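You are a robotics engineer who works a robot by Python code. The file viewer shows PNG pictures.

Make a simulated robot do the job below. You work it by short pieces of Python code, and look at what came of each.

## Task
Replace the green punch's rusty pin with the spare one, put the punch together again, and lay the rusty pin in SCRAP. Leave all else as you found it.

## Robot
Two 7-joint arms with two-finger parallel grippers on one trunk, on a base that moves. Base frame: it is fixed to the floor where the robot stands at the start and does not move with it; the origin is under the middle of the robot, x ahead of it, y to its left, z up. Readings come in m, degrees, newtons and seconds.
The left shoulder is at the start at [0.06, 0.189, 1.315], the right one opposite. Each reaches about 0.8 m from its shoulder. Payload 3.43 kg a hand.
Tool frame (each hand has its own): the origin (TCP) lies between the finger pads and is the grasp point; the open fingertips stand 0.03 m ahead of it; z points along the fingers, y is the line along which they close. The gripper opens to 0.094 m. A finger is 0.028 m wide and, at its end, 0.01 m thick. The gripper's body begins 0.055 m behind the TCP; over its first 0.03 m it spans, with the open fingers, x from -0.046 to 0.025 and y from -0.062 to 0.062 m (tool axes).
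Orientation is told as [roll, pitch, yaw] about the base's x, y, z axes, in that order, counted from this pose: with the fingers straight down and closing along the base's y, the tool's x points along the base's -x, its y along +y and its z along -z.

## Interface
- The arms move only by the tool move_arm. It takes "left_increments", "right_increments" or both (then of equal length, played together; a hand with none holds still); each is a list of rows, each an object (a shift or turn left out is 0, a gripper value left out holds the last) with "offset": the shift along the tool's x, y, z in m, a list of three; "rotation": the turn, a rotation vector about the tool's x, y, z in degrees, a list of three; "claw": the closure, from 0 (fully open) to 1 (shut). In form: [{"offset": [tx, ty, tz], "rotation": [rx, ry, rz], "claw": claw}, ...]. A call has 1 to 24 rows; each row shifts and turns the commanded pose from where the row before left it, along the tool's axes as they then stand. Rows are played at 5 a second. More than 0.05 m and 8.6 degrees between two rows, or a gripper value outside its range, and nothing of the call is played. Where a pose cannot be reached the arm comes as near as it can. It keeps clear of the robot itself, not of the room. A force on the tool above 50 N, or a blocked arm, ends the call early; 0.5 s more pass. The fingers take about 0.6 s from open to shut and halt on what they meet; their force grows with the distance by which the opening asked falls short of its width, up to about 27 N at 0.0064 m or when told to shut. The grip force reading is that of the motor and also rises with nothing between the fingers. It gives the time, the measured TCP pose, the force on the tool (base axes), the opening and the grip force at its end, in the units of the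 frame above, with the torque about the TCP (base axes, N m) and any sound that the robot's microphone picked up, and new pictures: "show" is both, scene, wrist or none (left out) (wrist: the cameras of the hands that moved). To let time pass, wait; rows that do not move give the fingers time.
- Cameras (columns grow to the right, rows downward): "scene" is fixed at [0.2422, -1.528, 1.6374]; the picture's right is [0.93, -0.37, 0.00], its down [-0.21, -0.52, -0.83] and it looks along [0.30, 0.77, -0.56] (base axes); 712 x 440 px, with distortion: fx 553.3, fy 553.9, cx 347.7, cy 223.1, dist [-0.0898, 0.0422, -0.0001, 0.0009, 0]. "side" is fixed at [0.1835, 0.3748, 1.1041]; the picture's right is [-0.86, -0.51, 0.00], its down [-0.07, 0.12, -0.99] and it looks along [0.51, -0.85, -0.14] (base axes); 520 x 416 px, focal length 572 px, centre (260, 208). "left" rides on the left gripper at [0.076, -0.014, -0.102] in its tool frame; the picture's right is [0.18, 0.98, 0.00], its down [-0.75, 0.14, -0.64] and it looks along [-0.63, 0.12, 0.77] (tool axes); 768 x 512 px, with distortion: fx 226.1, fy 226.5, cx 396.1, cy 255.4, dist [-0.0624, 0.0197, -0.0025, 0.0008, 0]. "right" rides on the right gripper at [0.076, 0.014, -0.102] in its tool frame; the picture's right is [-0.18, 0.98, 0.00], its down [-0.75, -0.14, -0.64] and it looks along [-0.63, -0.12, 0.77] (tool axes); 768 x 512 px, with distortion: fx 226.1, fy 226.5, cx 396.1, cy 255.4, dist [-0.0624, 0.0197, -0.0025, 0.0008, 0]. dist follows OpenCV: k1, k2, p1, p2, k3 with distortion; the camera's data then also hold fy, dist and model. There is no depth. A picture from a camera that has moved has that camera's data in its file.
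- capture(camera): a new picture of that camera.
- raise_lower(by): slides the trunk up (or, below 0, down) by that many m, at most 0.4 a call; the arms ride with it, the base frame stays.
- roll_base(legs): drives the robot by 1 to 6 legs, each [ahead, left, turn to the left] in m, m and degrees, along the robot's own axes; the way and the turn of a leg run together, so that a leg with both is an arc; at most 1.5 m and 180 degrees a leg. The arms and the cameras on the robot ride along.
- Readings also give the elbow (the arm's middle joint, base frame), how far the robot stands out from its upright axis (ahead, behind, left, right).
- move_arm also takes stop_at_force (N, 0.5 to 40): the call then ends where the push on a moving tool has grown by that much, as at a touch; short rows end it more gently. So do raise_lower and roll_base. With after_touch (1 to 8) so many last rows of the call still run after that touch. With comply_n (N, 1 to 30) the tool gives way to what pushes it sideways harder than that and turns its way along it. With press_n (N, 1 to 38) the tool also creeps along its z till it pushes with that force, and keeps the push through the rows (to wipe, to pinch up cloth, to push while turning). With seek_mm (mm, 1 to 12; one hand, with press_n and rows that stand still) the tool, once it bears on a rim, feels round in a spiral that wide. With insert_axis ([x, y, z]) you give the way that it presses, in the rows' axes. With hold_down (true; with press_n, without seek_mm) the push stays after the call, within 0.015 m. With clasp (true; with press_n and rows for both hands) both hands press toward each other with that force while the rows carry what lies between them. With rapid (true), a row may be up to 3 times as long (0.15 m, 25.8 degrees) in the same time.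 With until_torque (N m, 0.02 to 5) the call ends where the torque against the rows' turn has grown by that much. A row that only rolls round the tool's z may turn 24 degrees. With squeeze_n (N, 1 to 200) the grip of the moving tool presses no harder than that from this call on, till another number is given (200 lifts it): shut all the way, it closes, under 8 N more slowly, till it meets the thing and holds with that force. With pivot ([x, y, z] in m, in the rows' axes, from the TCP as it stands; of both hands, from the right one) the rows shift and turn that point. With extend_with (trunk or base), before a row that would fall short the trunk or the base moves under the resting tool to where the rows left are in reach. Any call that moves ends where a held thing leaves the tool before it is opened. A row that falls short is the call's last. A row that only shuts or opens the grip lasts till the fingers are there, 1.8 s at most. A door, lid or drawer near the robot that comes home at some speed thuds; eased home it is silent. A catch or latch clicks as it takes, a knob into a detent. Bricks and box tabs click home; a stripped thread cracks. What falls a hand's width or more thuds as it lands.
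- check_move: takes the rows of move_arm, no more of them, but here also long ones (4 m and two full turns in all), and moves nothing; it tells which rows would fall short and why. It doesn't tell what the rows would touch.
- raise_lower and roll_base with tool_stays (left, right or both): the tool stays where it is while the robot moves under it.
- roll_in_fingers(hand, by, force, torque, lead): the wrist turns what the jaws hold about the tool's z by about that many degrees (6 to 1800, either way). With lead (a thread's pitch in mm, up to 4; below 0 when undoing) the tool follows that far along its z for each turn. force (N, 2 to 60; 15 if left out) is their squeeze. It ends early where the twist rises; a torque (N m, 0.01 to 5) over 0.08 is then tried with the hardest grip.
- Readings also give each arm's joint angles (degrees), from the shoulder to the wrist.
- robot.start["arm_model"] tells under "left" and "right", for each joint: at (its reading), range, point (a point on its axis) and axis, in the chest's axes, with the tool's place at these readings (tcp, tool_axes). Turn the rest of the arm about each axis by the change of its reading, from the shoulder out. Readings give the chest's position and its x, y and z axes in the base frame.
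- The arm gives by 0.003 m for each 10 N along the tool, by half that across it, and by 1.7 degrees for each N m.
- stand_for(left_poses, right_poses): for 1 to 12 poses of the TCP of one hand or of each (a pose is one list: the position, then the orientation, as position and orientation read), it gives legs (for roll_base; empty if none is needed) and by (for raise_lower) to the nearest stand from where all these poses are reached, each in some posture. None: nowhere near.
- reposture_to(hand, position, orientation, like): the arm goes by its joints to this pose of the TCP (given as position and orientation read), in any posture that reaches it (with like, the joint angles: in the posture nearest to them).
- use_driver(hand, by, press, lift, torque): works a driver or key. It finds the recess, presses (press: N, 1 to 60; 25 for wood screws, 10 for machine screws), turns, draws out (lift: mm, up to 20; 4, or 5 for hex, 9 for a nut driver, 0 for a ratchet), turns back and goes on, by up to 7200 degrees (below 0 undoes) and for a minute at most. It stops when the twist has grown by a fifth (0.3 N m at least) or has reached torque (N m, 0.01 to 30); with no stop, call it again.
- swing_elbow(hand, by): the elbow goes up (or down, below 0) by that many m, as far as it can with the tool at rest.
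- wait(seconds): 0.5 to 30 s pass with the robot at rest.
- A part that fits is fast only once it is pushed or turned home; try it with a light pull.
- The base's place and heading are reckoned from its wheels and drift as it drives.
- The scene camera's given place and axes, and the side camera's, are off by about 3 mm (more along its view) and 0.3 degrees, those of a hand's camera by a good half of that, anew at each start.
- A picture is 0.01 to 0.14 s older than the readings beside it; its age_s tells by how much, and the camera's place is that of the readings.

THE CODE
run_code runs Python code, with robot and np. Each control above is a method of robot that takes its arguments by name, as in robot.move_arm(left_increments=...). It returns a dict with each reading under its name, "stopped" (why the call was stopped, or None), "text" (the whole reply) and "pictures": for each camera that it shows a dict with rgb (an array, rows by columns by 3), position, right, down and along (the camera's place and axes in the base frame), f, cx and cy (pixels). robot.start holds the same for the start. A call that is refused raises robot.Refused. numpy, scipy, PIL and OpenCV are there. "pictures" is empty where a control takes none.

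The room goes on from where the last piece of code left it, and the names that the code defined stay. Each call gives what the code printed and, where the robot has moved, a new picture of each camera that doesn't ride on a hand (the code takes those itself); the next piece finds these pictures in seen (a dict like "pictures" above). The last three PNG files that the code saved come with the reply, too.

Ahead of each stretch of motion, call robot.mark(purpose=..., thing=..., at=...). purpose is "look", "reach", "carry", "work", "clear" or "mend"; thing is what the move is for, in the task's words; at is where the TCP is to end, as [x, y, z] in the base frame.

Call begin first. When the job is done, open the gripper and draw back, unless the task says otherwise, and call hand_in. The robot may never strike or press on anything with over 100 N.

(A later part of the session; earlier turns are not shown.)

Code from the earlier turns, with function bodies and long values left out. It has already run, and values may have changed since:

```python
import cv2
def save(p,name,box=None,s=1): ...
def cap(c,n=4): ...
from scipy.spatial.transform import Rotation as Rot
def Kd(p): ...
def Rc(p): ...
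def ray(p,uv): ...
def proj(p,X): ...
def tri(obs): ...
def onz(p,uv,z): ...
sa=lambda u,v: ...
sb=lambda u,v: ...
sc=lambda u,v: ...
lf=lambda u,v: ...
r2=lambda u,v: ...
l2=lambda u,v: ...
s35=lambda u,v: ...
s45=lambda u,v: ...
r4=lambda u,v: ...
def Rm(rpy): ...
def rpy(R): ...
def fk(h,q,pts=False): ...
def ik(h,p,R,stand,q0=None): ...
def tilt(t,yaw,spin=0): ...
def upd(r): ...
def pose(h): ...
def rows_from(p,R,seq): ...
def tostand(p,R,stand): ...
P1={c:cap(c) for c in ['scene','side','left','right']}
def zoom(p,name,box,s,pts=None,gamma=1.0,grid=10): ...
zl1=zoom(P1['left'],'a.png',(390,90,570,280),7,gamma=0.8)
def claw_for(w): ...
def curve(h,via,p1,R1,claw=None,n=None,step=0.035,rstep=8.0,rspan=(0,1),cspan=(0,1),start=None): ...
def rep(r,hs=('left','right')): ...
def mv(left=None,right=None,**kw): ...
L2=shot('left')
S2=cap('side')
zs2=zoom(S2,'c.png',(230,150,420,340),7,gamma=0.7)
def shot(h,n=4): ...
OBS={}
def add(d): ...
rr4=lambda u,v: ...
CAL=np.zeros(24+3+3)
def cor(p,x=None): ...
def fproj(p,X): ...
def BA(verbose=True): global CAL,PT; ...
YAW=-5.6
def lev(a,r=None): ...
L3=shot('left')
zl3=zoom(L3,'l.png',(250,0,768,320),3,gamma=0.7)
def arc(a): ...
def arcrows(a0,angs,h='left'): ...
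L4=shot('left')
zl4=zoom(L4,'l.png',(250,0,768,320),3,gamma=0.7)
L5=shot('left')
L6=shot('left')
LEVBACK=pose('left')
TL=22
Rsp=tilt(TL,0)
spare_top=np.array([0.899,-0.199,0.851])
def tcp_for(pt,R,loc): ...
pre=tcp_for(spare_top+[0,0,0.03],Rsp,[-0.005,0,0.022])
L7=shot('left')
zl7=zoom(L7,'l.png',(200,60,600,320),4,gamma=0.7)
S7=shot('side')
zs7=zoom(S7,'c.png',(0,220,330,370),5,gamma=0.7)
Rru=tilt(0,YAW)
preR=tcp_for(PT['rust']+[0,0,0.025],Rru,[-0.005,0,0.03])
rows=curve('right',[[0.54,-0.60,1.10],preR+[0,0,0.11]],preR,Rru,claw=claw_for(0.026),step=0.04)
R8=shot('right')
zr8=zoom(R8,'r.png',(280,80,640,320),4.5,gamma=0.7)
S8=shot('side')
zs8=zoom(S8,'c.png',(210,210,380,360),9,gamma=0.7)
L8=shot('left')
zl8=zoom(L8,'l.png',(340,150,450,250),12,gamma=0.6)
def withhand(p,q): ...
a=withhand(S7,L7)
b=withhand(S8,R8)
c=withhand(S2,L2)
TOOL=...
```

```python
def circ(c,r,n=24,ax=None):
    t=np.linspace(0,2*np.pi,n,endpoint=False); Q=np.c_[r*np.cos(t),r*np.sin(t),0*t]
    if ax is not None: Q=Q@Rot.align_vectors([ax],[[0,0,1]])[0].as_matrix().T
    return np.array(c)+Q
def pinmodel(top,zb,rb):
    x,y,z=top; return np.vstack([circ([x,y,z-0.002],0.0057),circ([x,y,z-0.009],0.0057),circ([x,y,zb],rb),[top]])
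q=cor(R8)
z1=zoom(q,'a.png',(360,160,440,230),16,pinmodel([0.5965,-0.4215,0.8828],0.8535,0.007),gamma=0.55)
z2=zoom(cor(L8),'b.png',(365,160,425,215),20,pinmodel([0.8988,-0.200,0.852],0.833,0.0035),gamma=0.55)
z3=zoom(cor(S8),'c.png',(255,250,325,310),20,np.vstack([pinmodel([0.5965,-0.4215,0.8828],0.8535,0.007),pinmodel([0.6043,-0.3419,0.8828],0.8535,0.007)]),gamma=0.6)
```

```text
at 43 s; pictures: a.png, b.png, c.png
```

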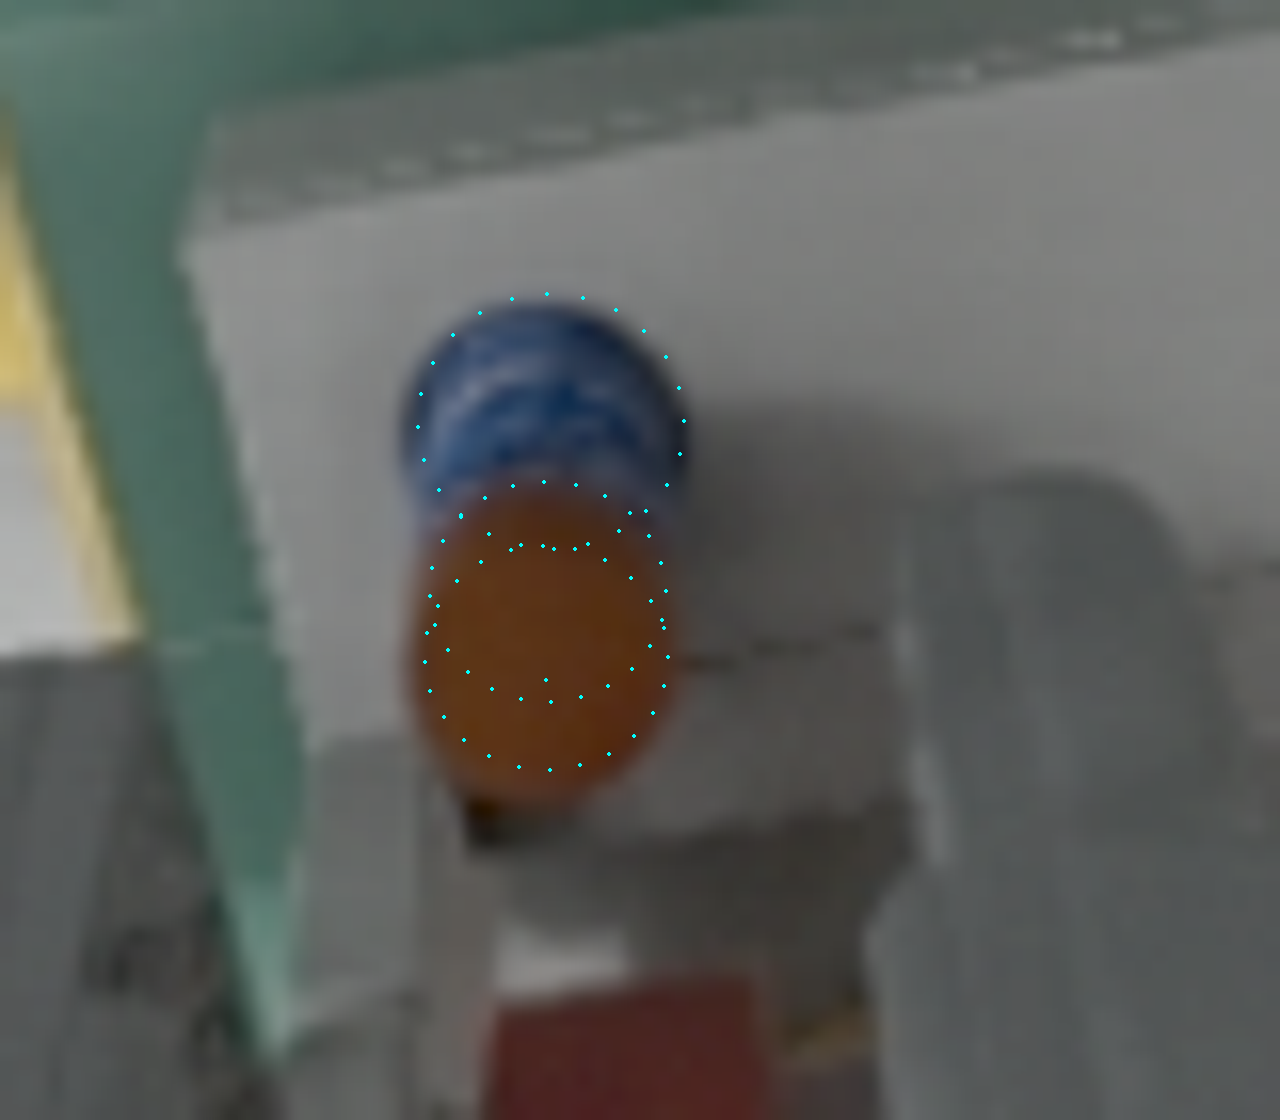

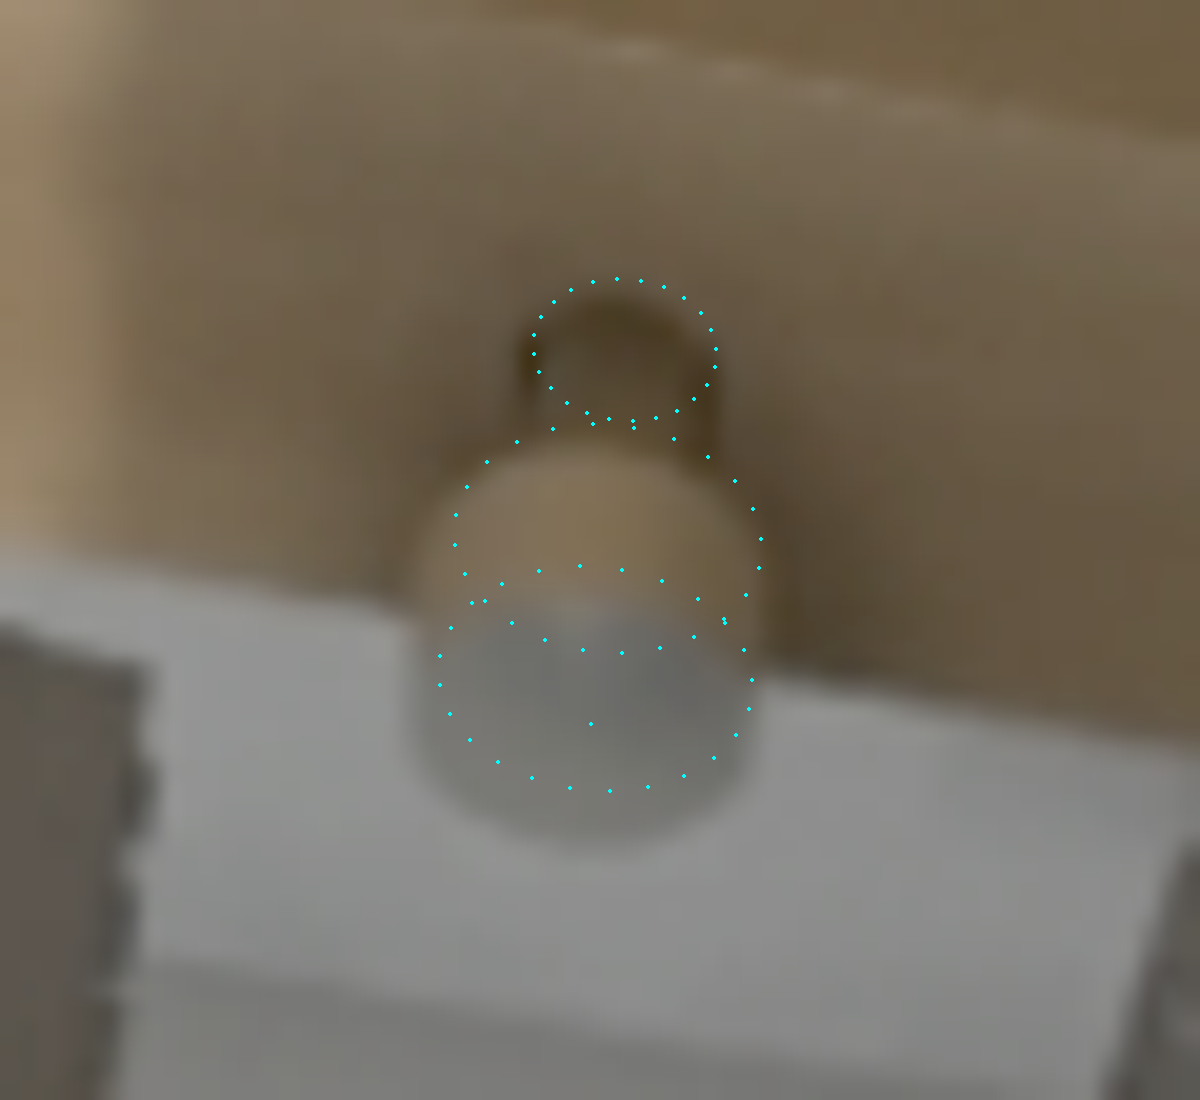

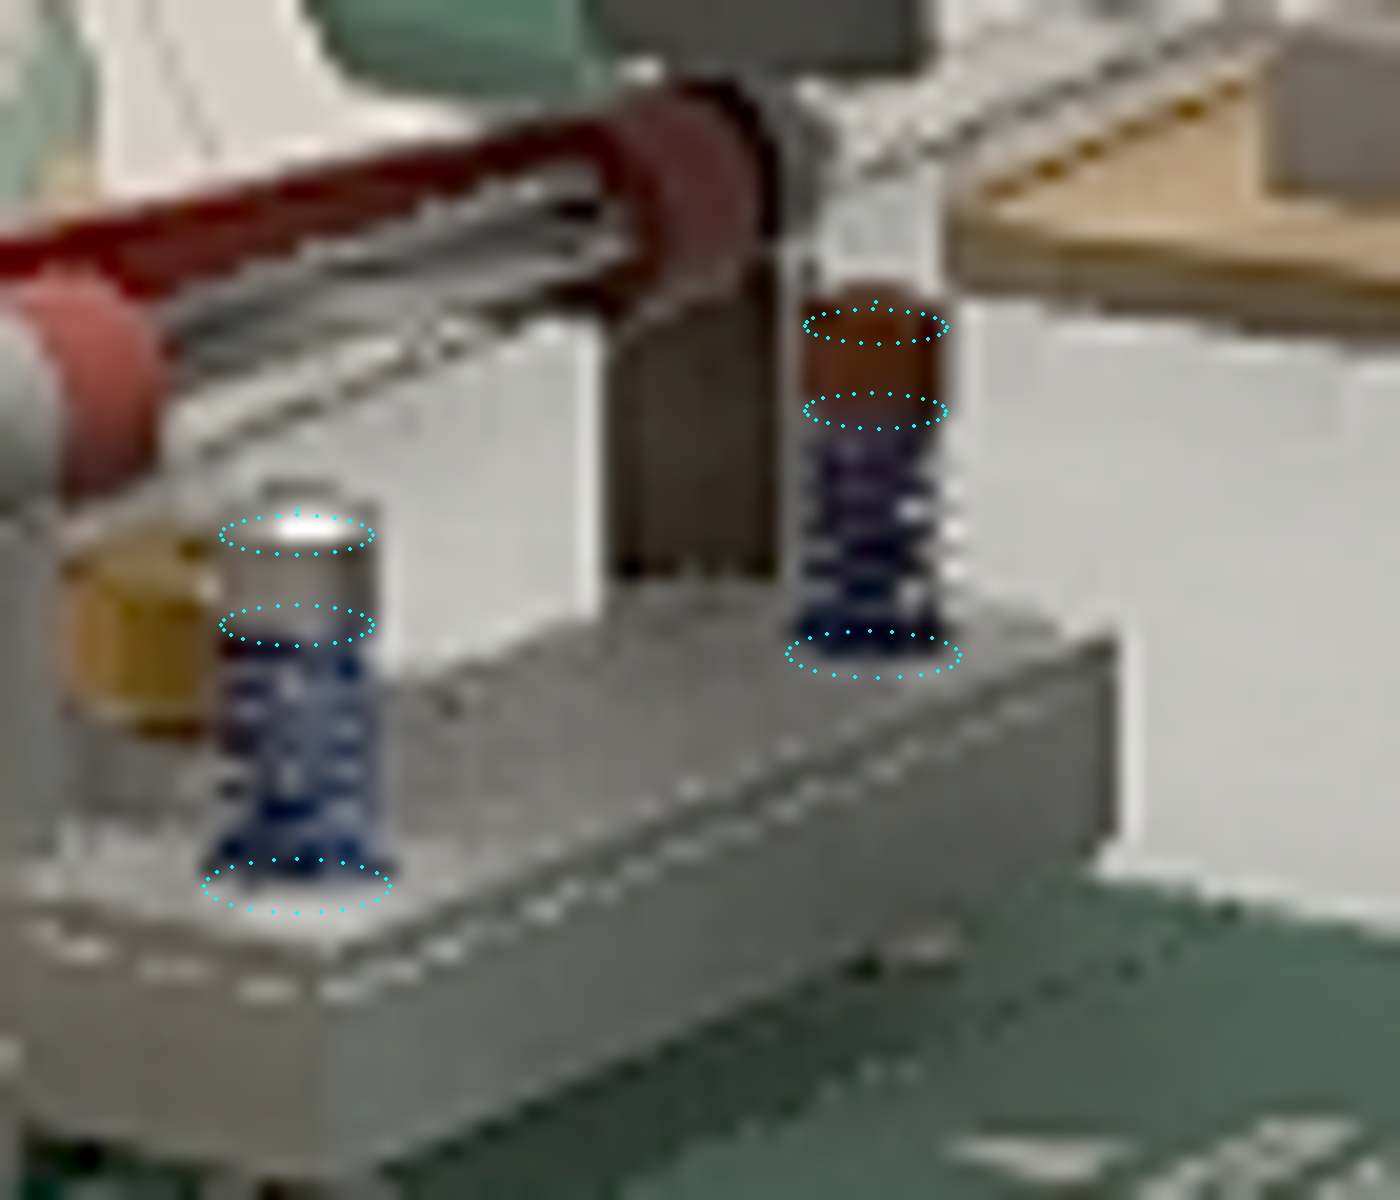

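```python
HOLE=np.array([0.5968,-0.4217,0.853])
gR=tcp_for([HOLE[0],HOLE[1],0.8754],Rru,[-0.005,0,0.03])
robot.mark(purpose='reach',thing="rusty pin",at=gR.tolist())
mv(right=curve('right',[gR+[0,0,0.022]],gR,Rru,n=6)+[{}]); print(gR)
R9=shot('right'); zr9=zoom(cor(R9),'r.png',(330,150,470,290),9,pinmodel([0.5968,-0.4217,0.8835],0.8535,0.007),gamma=0.6)
S9=shot('side'); zs9=zoom(S9,'c.png',(255,230,335,310),14,gamma=0.6)
C9=shot('scene'); zc9=zoom(C9,'a.png',(285,185,355,255),14,gamma=0.6)
```

```text
t 44.8 stopped None chest [0.208, -0.3824, 1.3146] [0.2051, -0.3834, -14.4]
right [0.59, -0.4216, 0.9041] [0.1, -0.3, -5.7] F [-0.8, -0.1, 0.5] T [-0.03, 0.0, 0.01] open 0.0276 grip 0.0 q [-37.4, 60.6, 27.8, 76.3, -0.2, 14.9, 29.0]
  > right joints allow a turn about the tool's z of: [140.0, -200.0]
[ 0.5918 -0.4212  0.9054]
at 45 s; pictures: scene, side, r.png, c.png, a.png
```

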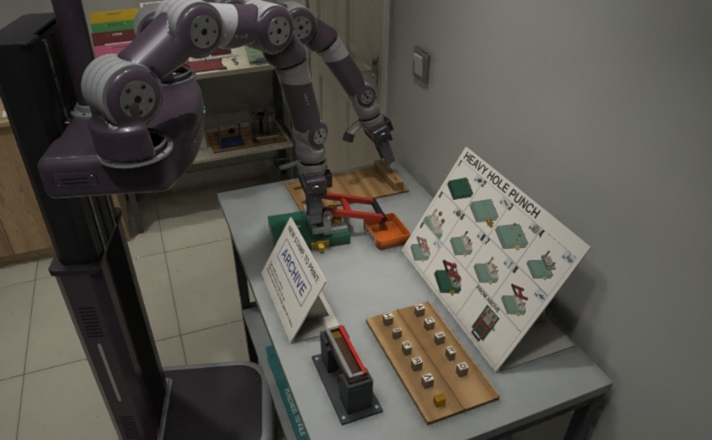

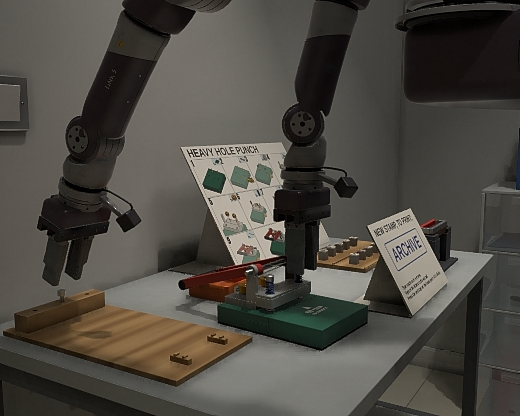

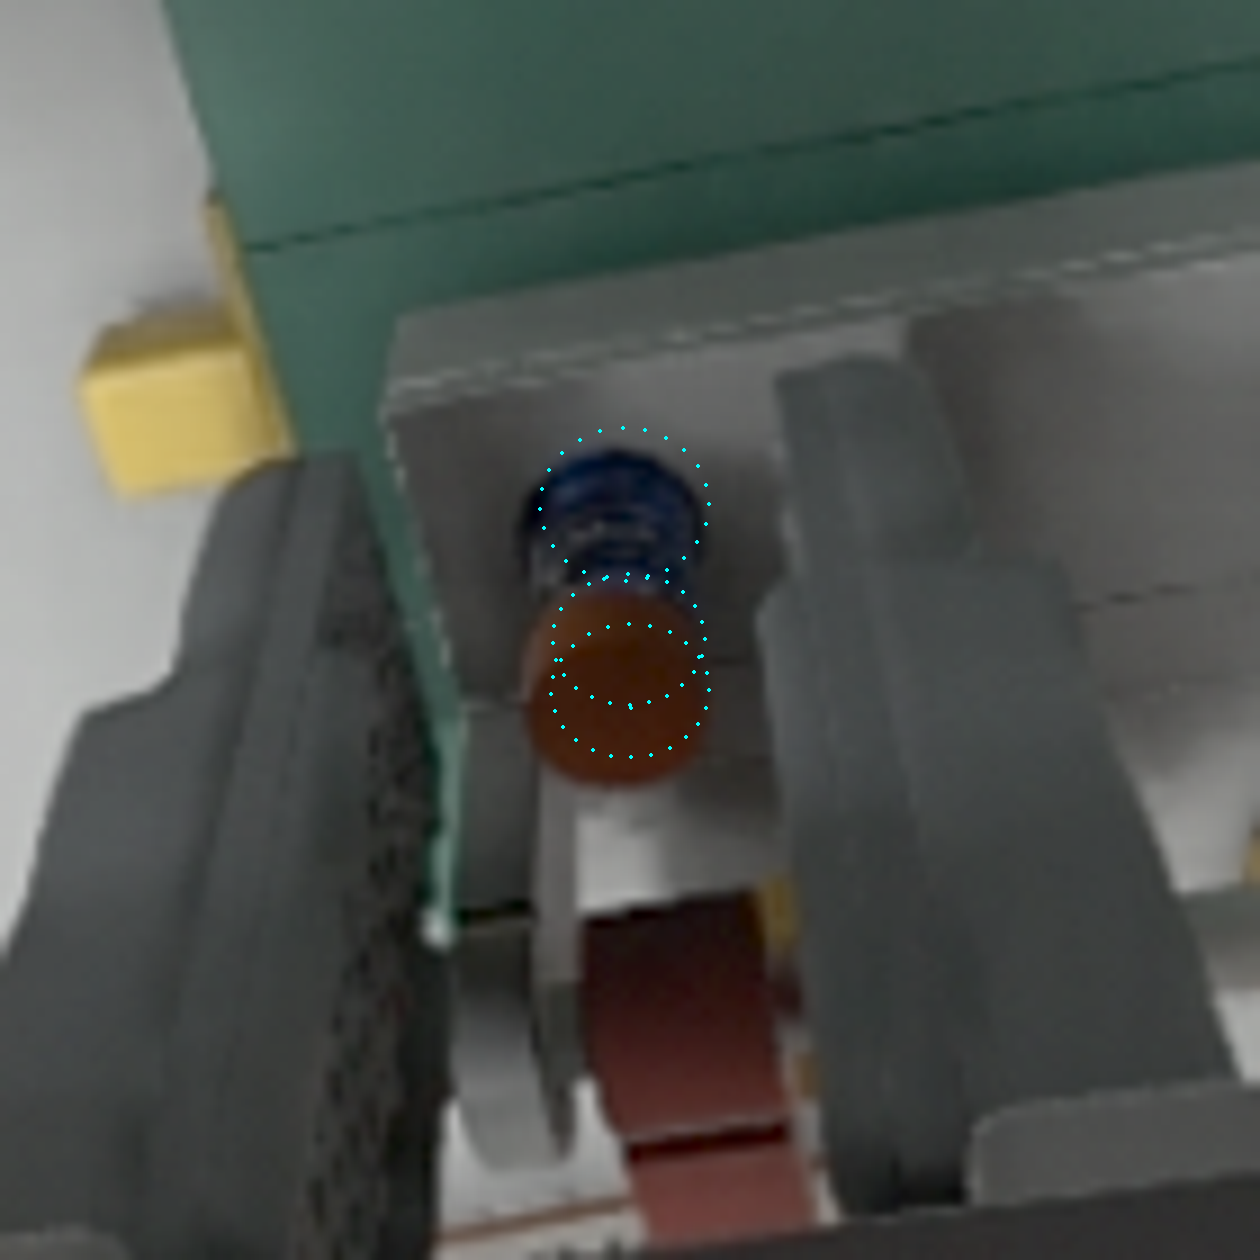

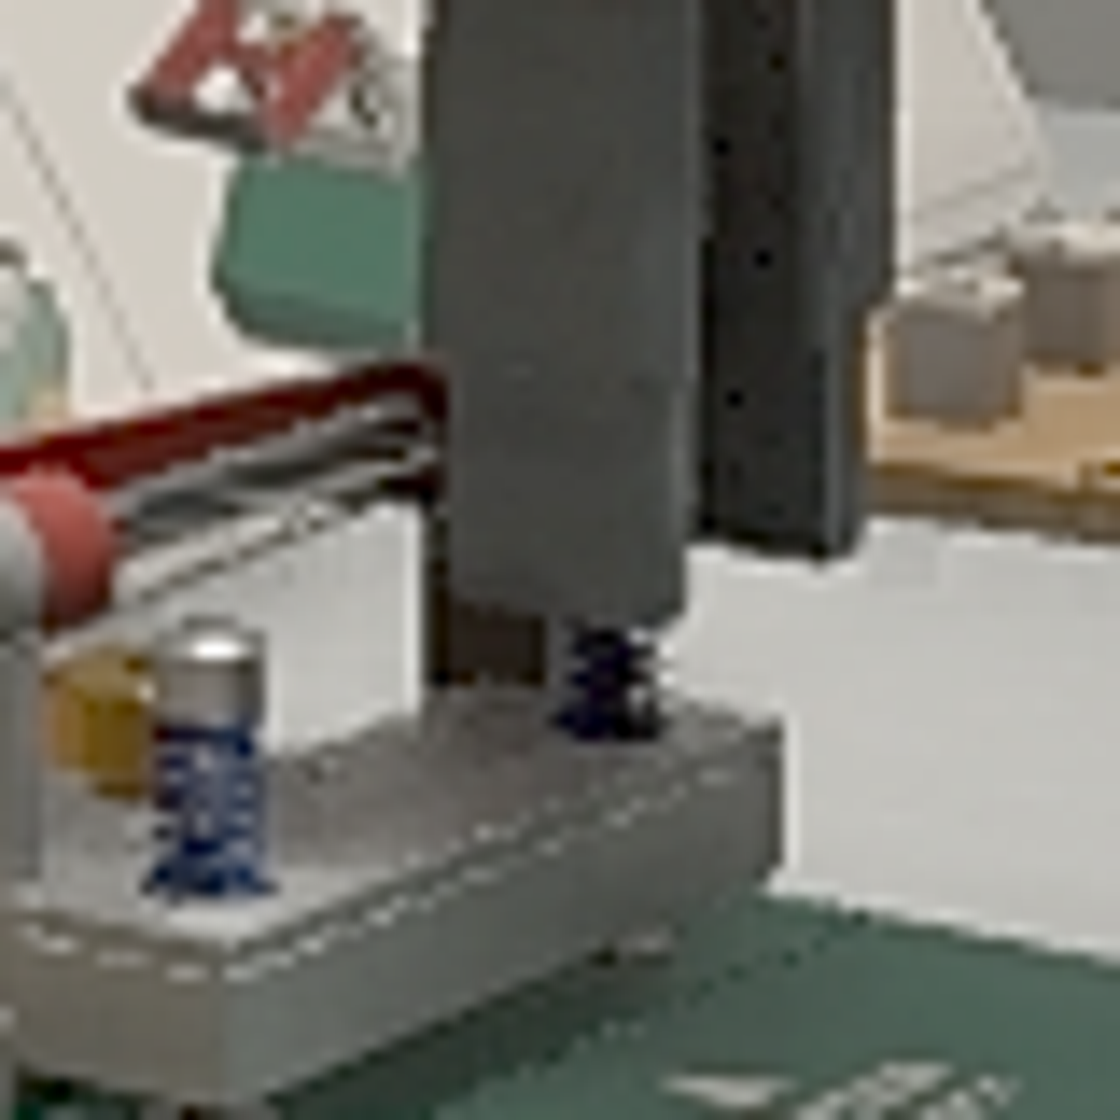

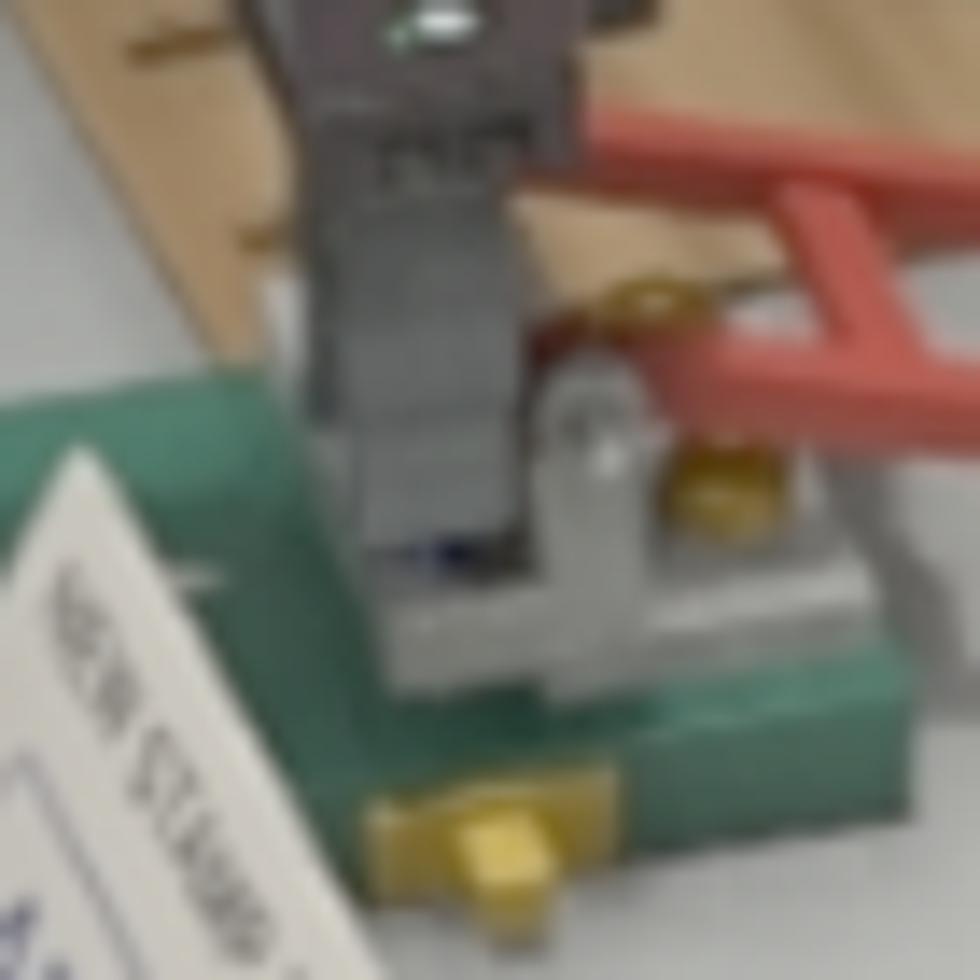

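```python
def tipc(q,sx,sy): return q['tp']+q['tR']@np.array([sx*(0.014+CAL[27]/1000),sy*(q['open']/2+CAL[29]/1000),0.03+CAL[28]/1000])
print('side model',proj(cor(S9),[tipc(R9,1,-1),tipc(R9,1,1)]),'seen',zs9(822,562)[1],zs9(685,610)[1])
print('hand model',proj(cor(R9),[tipc(R9,1,-1),tipc(R9,1,1)]),'seen',zr9(352,452)[1],zr9(776,375)[1])
def toolray(q,uv):
    o,v=ray(cor(q),uv); return q['tR'].T@(o-q['tp']),q['tR'].T@v
o,v=toolray(R9,zr9(618,686)[1]); print(o)
for z in (0.024,0.026,0.028): print(o+v*(z-o[2])/v[2])
for uv in [(352,452),(776,375)]:
    o,v=toolray(R9,zr9(*uv)[1]); print('tip',o+v*(0.03-o[2])/v[2])
for Q in (P1['right'],R8,R9,P1['left'],L2,L3,L4,L5,L7,L8): print(Q['tR'].T@(Q['position']-Q['tp']),Q['tR'].T@Q['along'])
print(robot.capture(camera='right')['text'])
```

```text
side model [[314.2709 270.1488]
 [304.4773 273.8674]] seen (313.7142857142857, 270.14285714285717) (303.92857142857144, 273.57142857142856)
hand model [[370.293  197.8351]
 [416.8797 189.4645]] seen (369.1111111111111, 200.22222222222223) (416.22222222222223, 191.66666666666666)
[ 0.0726  0.0127 -0.1018]
[-0.0068 -0.0004  0.024 ]
[-0.0081 -0.0006  0.026 ]
[-0.0093 -0.0008  0.028 ]
tip [ 0.012  -0.0159  0.03  ]
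tip [0.0121 0.0141 0.03  ]
[ 0.0754  0.0148 -0.1018] [-0.6298 -0.1186  0.7676]
[ 0.0758  0.0153 -0.0989] [-0.6316 -0.1185  0.7661]
[ 0.0748  0.0141 -0.103 ] [-0.6309 -0.1187  0.7667]
[ 0.0752 -0.0135 -0.1038] [-0.6311  0.1168  0.7668]
[ 0.0761 -0.0128 -0.1015] [-0.6312  0.1195  0.7663]
[ 0.0778 -0.0126 -0.1023] [-0.6321  0.1185  0.7657]
[ 0.077  -0.0143 -0.1042] [-0.6305  0.1186  0.7672]
[ 0.0768 -0.0132 -0.1022] [-0.6312  0.1163  0.7669]
[ 0.0764 -0.0128 -0.1022] [-0.6341  0.1161  0.7646]
[ 0.0749 -0.014  -0.101 ] [-0.632   0.1189  0.7658]
taken
at 45 s; pictures: none, as the robot has not moved
```

```python
print(L7['position'],L8['position'],L7['along'],L8['along'])
g1=cv2.cvtColor(L7['rgb'],cv2.COLOR_RGB2GRAY)[100:185,280:520].astype(np.float32);g2=cv2.cvtColor(L8['rgb'],cv2.COLOR_RGB2GRAY)[100:185,280:520].astype(np.float32)
print(cv2.findTransformECC(g1,g2,np.eye(2,3,dtype=np.float32),cv2.MOTION_TRANSLATION))
HE={}
Rl=Rot.from_matrix([Q['tR'].T@Rc(Q) for Q in (P1['left'],L2,L3,L4,L5,L6,L7,L8)]).mean().as_matrix()
Rr_=Rot.from_matrix([Q['tR'].T@Rc(Q) for Q in (P1['right'],R8,R9)]).mean().as_matrix()
print(Rl,Rr_)
M=np.diag([1,-1,1.])
Rl=Rot.from_matrix([Rl,Rl,M@Rr_@np.diag([-1,1,1.])]).mean().as_matrix()
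HE['left']=(np.array([0.076,-0.014,-0.102]),Rl);HE['right']=(np.array([0.076,0.014,-0.102]),M@Rl@np.diag([-1,1,1.]))
def fix(Q):
    t,R=HE[Q['cam']]; Q.setdefault('tp_read',Q['tp']); Q['tR']=Rc(Q)@R.T; Q['tp']=Q['position']-Q['tR']@t; return Q
for Q in (P1['right'],R8,R9,P1['left'],L2,L3,L4,L5,L6,L7,L8): fix(Q); print(Q['cam'],Q['tp'],rpy(Q['tR']).round(2),Q['tp_read'])
_shot=shot
def shot(h,n=4):
    p=_shot(h,n); return fix(p) if h in HE else p
for p_,Q in ((a,L7),(b,R8),(c,L2)): p_.update(tp=Q['tp'],tR=Q['tR'])
TOOL+=[((R9,zr9(352,452)[1]),1,-1),((R9,zr9(776,375)[1]),1,1)]
d=withhand(S9,R9);TOOL+=[((d,zs9(822,562)[1]),1,-1),((d,zs9(685,610)[1]),1,1)]
add({'frFR':[(R9,zr9(381,415)[1])]})
BA()
o,v=toolray(R9,zr9(618,686)[1]); print(o)
for z in (0.024,0.026,0.028): print(o+v*(z-o[2])/v[2])
for uv in [(352,452),(776,375)]:
    o,v=toolray(R9,zr9(*uv)[1]); print('tip',o+v*(0.03-o[2])/v[2])
```

```text
[ 0.7752 -0.2127  0.9663] [ 0.7768 -0.2124  0.9664] [ 0.8728  0.1159 -0.4743] [ 0.8714  0.1174 -0.4763]
(0.9894797058467327, array([[ 1.    ,  0.    , -0.7574],
       [ 0.    ,  1.    , -0.3746]], dtype=float32))
[[ 0.1835 -0.7533 -0.6316]
 [ 0.983   0.1407  0.1178]
 [ 0.0002 -0.6424  0.7663]] [[-0.1848 -0.7536 -0.6308]
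 [ 0.9828 -0.1417 -0.1186]
 [ 0.     -0.6419  0.7668]]
right [ 0.3557 -0.7687  1.1214] [  0.07   0.21 -14.32] [ 0.3552 -0.7693  1.1217]
right [ 0.5949 -0.4183  0.9353] [-0.14  0.18 -5.7 ] [ 0.5945 -0.4195  0.9384]
right [ 0.5911 -0.4217  0.905 ] [ 0.16 -0.29 -5.83] [ 0.59   -0.4216  0.9041]
left [ 0.5945 -0.5262  1.1332] [  0.09   0.13 -14.4 ] [ 0.5937 -0.5264  1.1315]
left [ 0.4652 -0.3663  1.0015] [ -0.17   0.09 -95.  ] [ 0.4638 -0.3663  1.002 ]
left [ 0.47   -0.3573  0.9277] [  0.17  -0.37 -95.53] [ 0.4684 -0.3588  0.9274]
left [ 0.4881 -0.3583  0.9811] [  0.1   -0.04 -95.65] [ 0.4882 -0.3594  0.979 ]
left [ 0.7802 -0.3875  0.9414] [  0.1   -0.08 -95.64] [ 0.7796 -0.3882  0.9413]
left [ 0.7785 -0.3855  0.8608] [  0.14  -0.03 -95.58] [ 0.7769 -0.3873  0.86  ]
left [ 0.8839 -0.1989  0.9002] [  0.23 -21.97  -0.34] [ 0.8841 -0.1999  0.8998]
left [ 0.8853 -0.1985  0.9   ] [  0.16 -21.84  -0.18] [ 0.8839 -0.1986  0.9004]
rodL [ 0.631  -0.3168  0.8902] [0.9 0.5 1.  1.5 0.7 1.7 1.4 0.9 1.6]
rodR [ 0.6182 -0.4522  0.8896] [0.6 0.2 0.7 0.4 0.5 0.2 0.6]
baseFLtop [ 0.4987 -0.3022  0.8289] [0.5 0.3 0.6 0.2 0.3 0.8 0.6 0.1]
baseFRtop [ 0.4855 -0.4396  0.8289] [0.3 0.9 0.8 0.5 0.3 0.6]
baseBLtop [ 0.6863 -0.3203  0.8295] [0.2 1.  0.4 0.8 0.8 0.6 0.4]
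baseFLbot [ 0.4993 -0.3031  0.8009] [0.5 0.6]
gripL [ 0.4729 -0.3222  0.9193] [1.  1.  0.8 0.6 0.7]
gripR [ 0.4632 -0.4164  0.9192] [0.6 1.9 0.4 0.9 0.9]
spare [ 0.9002 -0.1997  0.852 ] [0.3 0.3 1.5 1.6 0.7]
holeL [ 0.899  -0.1498  0.8337] [0.2 0.2 0.4 0.5 0.3 0.3]
holeR [ 0.8986 -0.2495  0.8334] [0.2 0.2 0.4 0.2]
boardFL [ 0.5997 -0.1153  0.8071] [0. 0. 0.]
boardFR [ 0.5997 -0.283   0.807 ] [0.3 0.6 0.5 1.3 1.1 1.5]
baseBRtop [ 0.6732 -0.458   0.8292] [0.3 0.1 0.2 0.1]
trayFL [ 0.7319 -0.4103  0.8313] [0.2 1.3 1.  0.3]
trayBL [ 0.8137 -0.4102  0.83  ] [0.7 0.3 0.3 0.3 0.5]
arrow [ 0.5697 -0.3785  0.8298] [0.6 0.5 0.2]
trayBR [ 0.8144 -0.5136  0.83  ] [0.3 0.5]
trayFR [ 0.7374 -0.5173  0.8234] [0.5 2.2 1.1]
xbLB [ 0.5705 -0.3457  0.9055] [0.3 0.5 0.6 0.2 0.3]
xbRB [ 0.5649 -0.4118  0.9058] [0.1 0.3 0.7 0.6 0.8]
xbLF [ 0.5555 -0.3441  0.9092] [0.6 0.3 0.4 1.1 0.5]
xbRF [ 0.5495 -0.4102  0.9092] [0.1 0.4 0.8 0.6 0.5]
rust [ 0.5974 -0.4211  0.8819] [0.3 1.  0.1]
pinL [ 0.604  -0.3416  0.8835] [0.6 0.  1.1]
frFL [ 0.5925 -0.3248  0.854 ] [0.4 0.3 0.8 2.1]
frFR [ 0.583  -0.4369  0.8534] [1.9 0.2 0.9 1.1]
rackFR [ 0.8834 -0.2736  0.833 ] [0.1 0.4 0.4]
rackFL [ 0.8844 -0.1254  0.8335] [0.2 0.4 0.4]
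rackBL [ 0.9134 -0.1247  0.8336] [0.1 0.2]
rackBR [ 0.9148 -0.2746  0.8315] [0.1 0.4]
[[-0.5  0.1  0.3  0.3 -0.1 -0.4 -0.5 -0.4  0.   0.3 -0.1  0.   1.9 -0.4 -0.4  0.1  0.2  0.1  0.1  0.2 -0.1 -0.2  0.3 -0.1  0.3  0.2]
 [ 0.2  0.2  0.3  0.1  0.8 -0.  -0.6 -0.9 -0.6 -0.  -0.5 -0.2  1.5  1.5 -0.3 -0.7  0.2  0.   0.  -0.3  0.3  0.1  0.1  0.4 -0.6 -0.3]]
[[ 1.53 -0.13  2.91  0.15  0.03  0.1 ]
 [-2.28 -0.81 -2.92 -0.25 -0.25  0.18]
 [ 0.22  1.07 -0.68  0.08  0.13  0.06]
 [-0.32  0.88  3.11 -0.03  0.09  0.08]] [ 1.24  1.68  0.16 -0.5  -0.46  0.89]
[ 0.0734  0.0132 -0.1002]
[-0.0051  0.0005  0.024 ]
[-0.0064  0.0003  0.026 ]
[-0.0077  0.      0.028 ]
tip [ 0.0134 -0.0149  0.03  ]
tip [0.0135 0.0148 0.03  ]
at 45 s; pictures: none, as the robot has not moved
```

```python
mv(right=[{'offset':[0,0.0003,-0.0007],'claw':claw_for(0.018)},{'claw':1.0}],squeeze_n=16)
R10=shot('right'); print(R10['tp'])
robot.mark(purpose='work',thing="rusty pin",at=[0.591,-0.4215,0.926])
mv(right=[{'offset':[0,0,-0.004]}]*5,stop_at_force=8)
R11=shot('right'); zr11=zoom(cor(R11),'r.png',(330,130,470,270),9,gamma=0.6); print(R11['tp'])
S11=shot('side'); zs11=zoom(S11,'c.png',(255,230,335,310),14,gamma=0.6)
```

```text
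t 46.0 stopped None chest [0.2081, -0.3824, 1.3146] [0.2051, -0.3834, -14.4]
right [0.5896, -0.4213, 0.9039] [0.0, 0.0, -5.8] F [-0.2, -0.3, -0.9] T [0.04, 0.02, 0.05] open 0.0123 grip 14.6 q [-37.5, 60.7, 27.6, 76.2, -0.3, 15.4, 29.2]
  > right joints allow a turn about the tool's z of: [140.0, -200.0]
[ 0.5898 -0.421   0.9041]
t 47.4 stopped None chest [0.2079, -0.3825, 1.3146] [0.2051, -0.3834, -14.4]
right [0.5893, -0.4225, 0.9241] [-0.1, 0.0, -5.8] F [-0.3, -0.9, -0.8] T [-0.01, 0.03, -0.02] open 0.0123 grip 14.2 q [-37.6, 57.0, 27.8, 78.8, -0.2, 16.3, 29.2]
  > right joints allow a turn about the tool's z of: [140.0, -200.0]
[ 0.5905 -0.4209  0.9252]
at 47 s; pictures: scene, side, r.png, c.png
```

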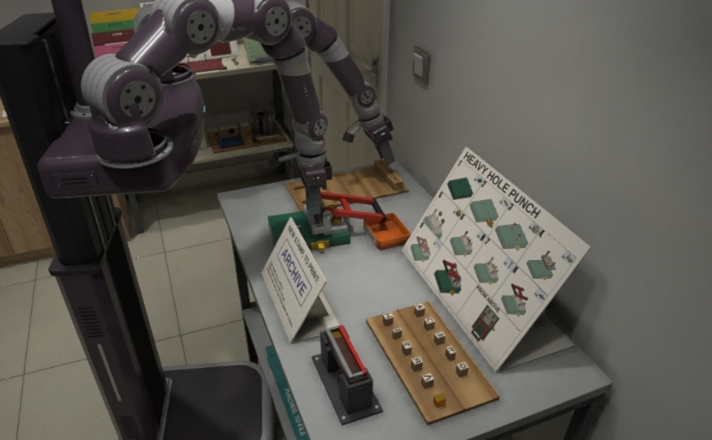

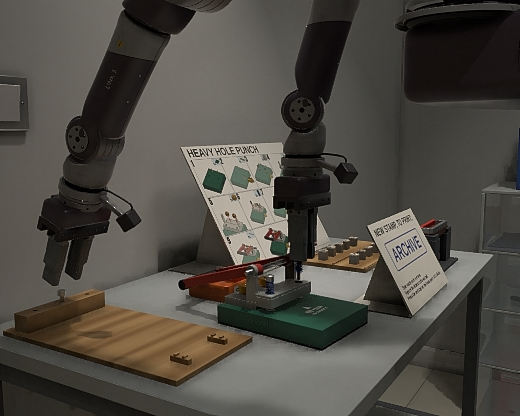

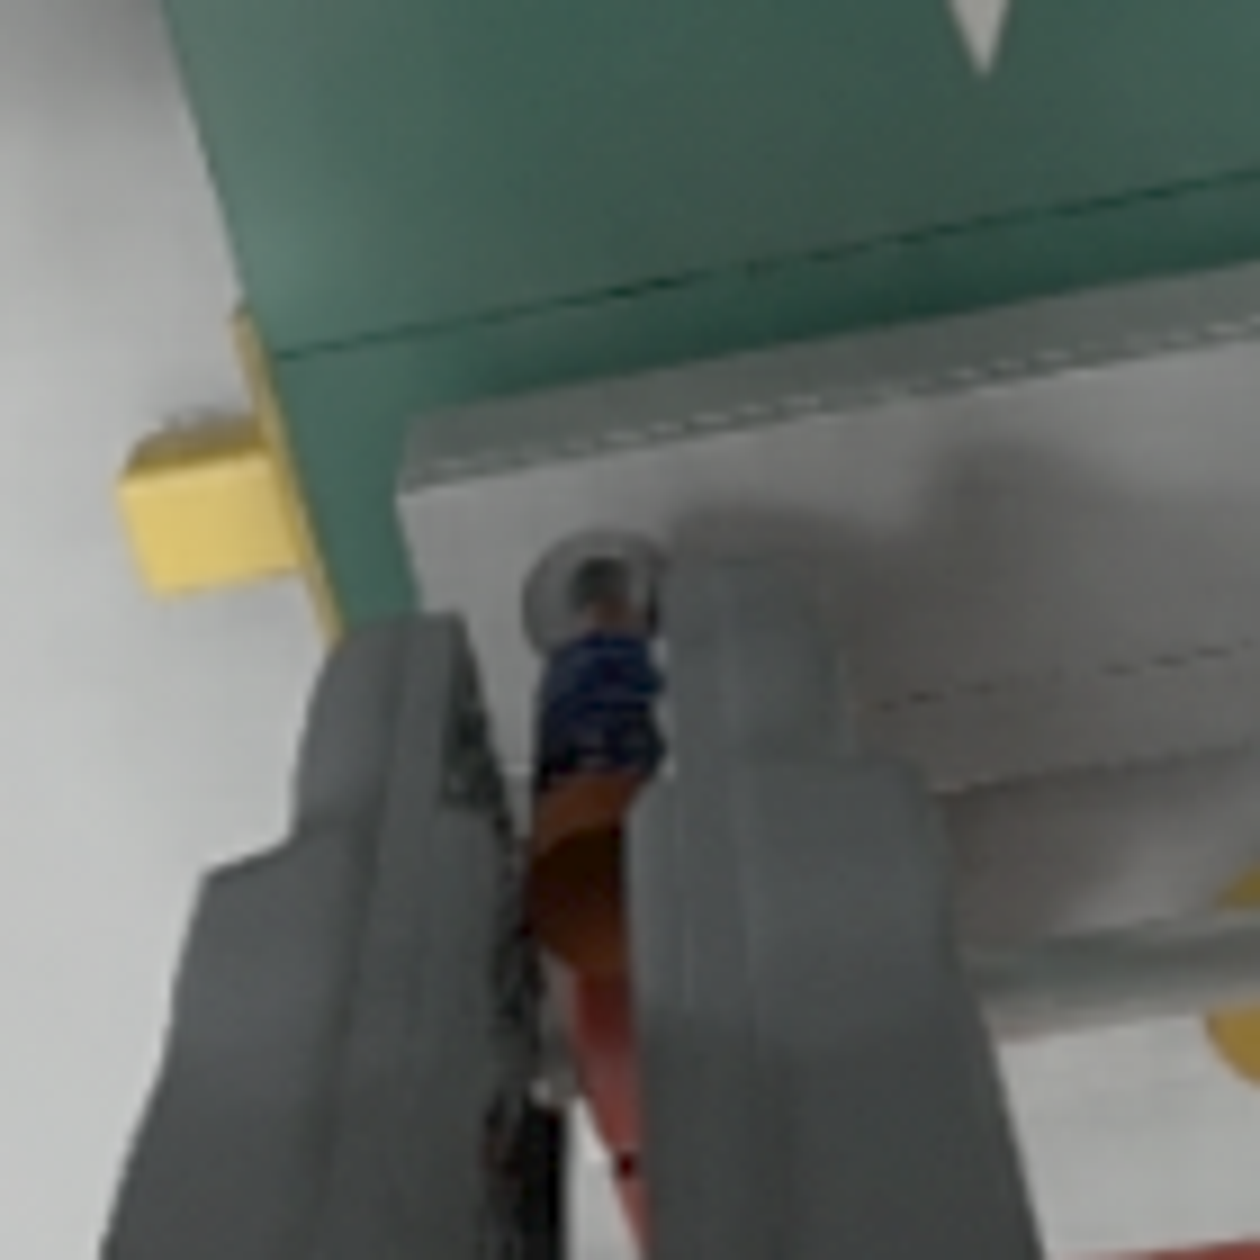

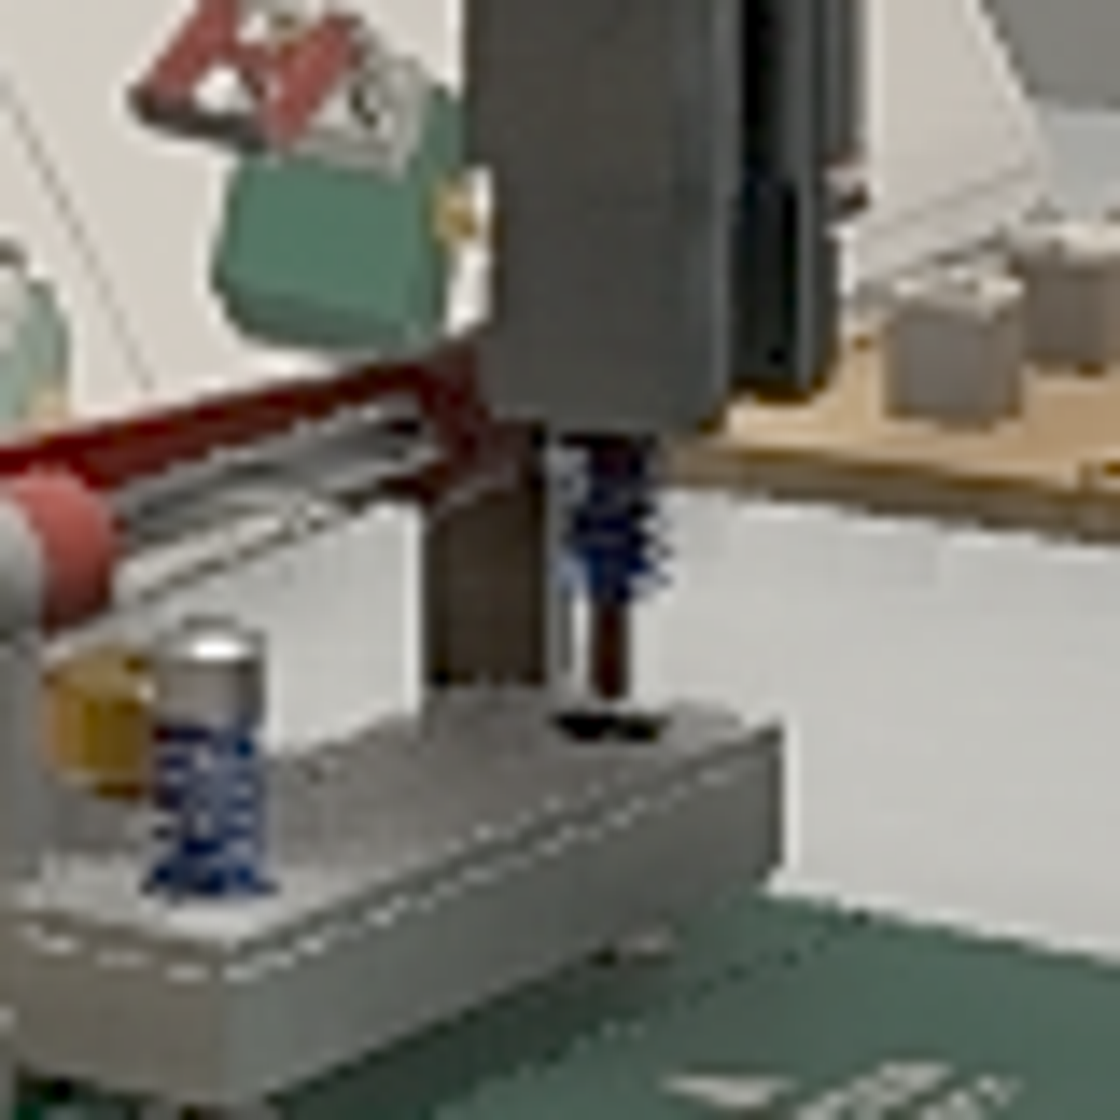

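```python
robot.mark(purpose='mend',thing="rusty pin's spring",at=[0.590,-0.4215,0.9055])
mv(right=[{'offset':[0,0,0.0039]}]*5,stop_at_force=4)
R12=shot('right'); zr12=zoom(cor(R12),'r.png',(330,130,470,270),9,gamma=0.6); print(R12['tp'])
S12=shot('side'); zs12=zoom(S12,'c.png',(255,230,335,310),14,gamma=0.6)
```

```text
t 49.3 stopped stopped in row 5 (right hand): the force on the tool changed by as much as was asked; the commanded pose now lies on the row's line, as far along as the tool got chest [0.2081, -0.3825, 1.3146] [0.2051, -0.3834, -14.4]
right [0.5901, -0.4202, 0.9043] [-0.1, 0.0, -5.8] F [0.4, -0.7, 0.7] T [-0.03, 0.03, 0.02] open 0.0123 grip 14.6 q [-37.6, 60.8, 27.6, 75.9, -0.4, 15.5, 29.4]
  > right joints allow a turn about the tool's z of: [140.0, -200.0]
  > stopped in row 5 (right hand): the force on the tool changed by as much as was asked; the commanded pose now lies on the row's line, as far along as the tool got
[ 0.5898 -0.4201  0.9031]
at 49 s; pictures: scene, side, r.png, c.png
```

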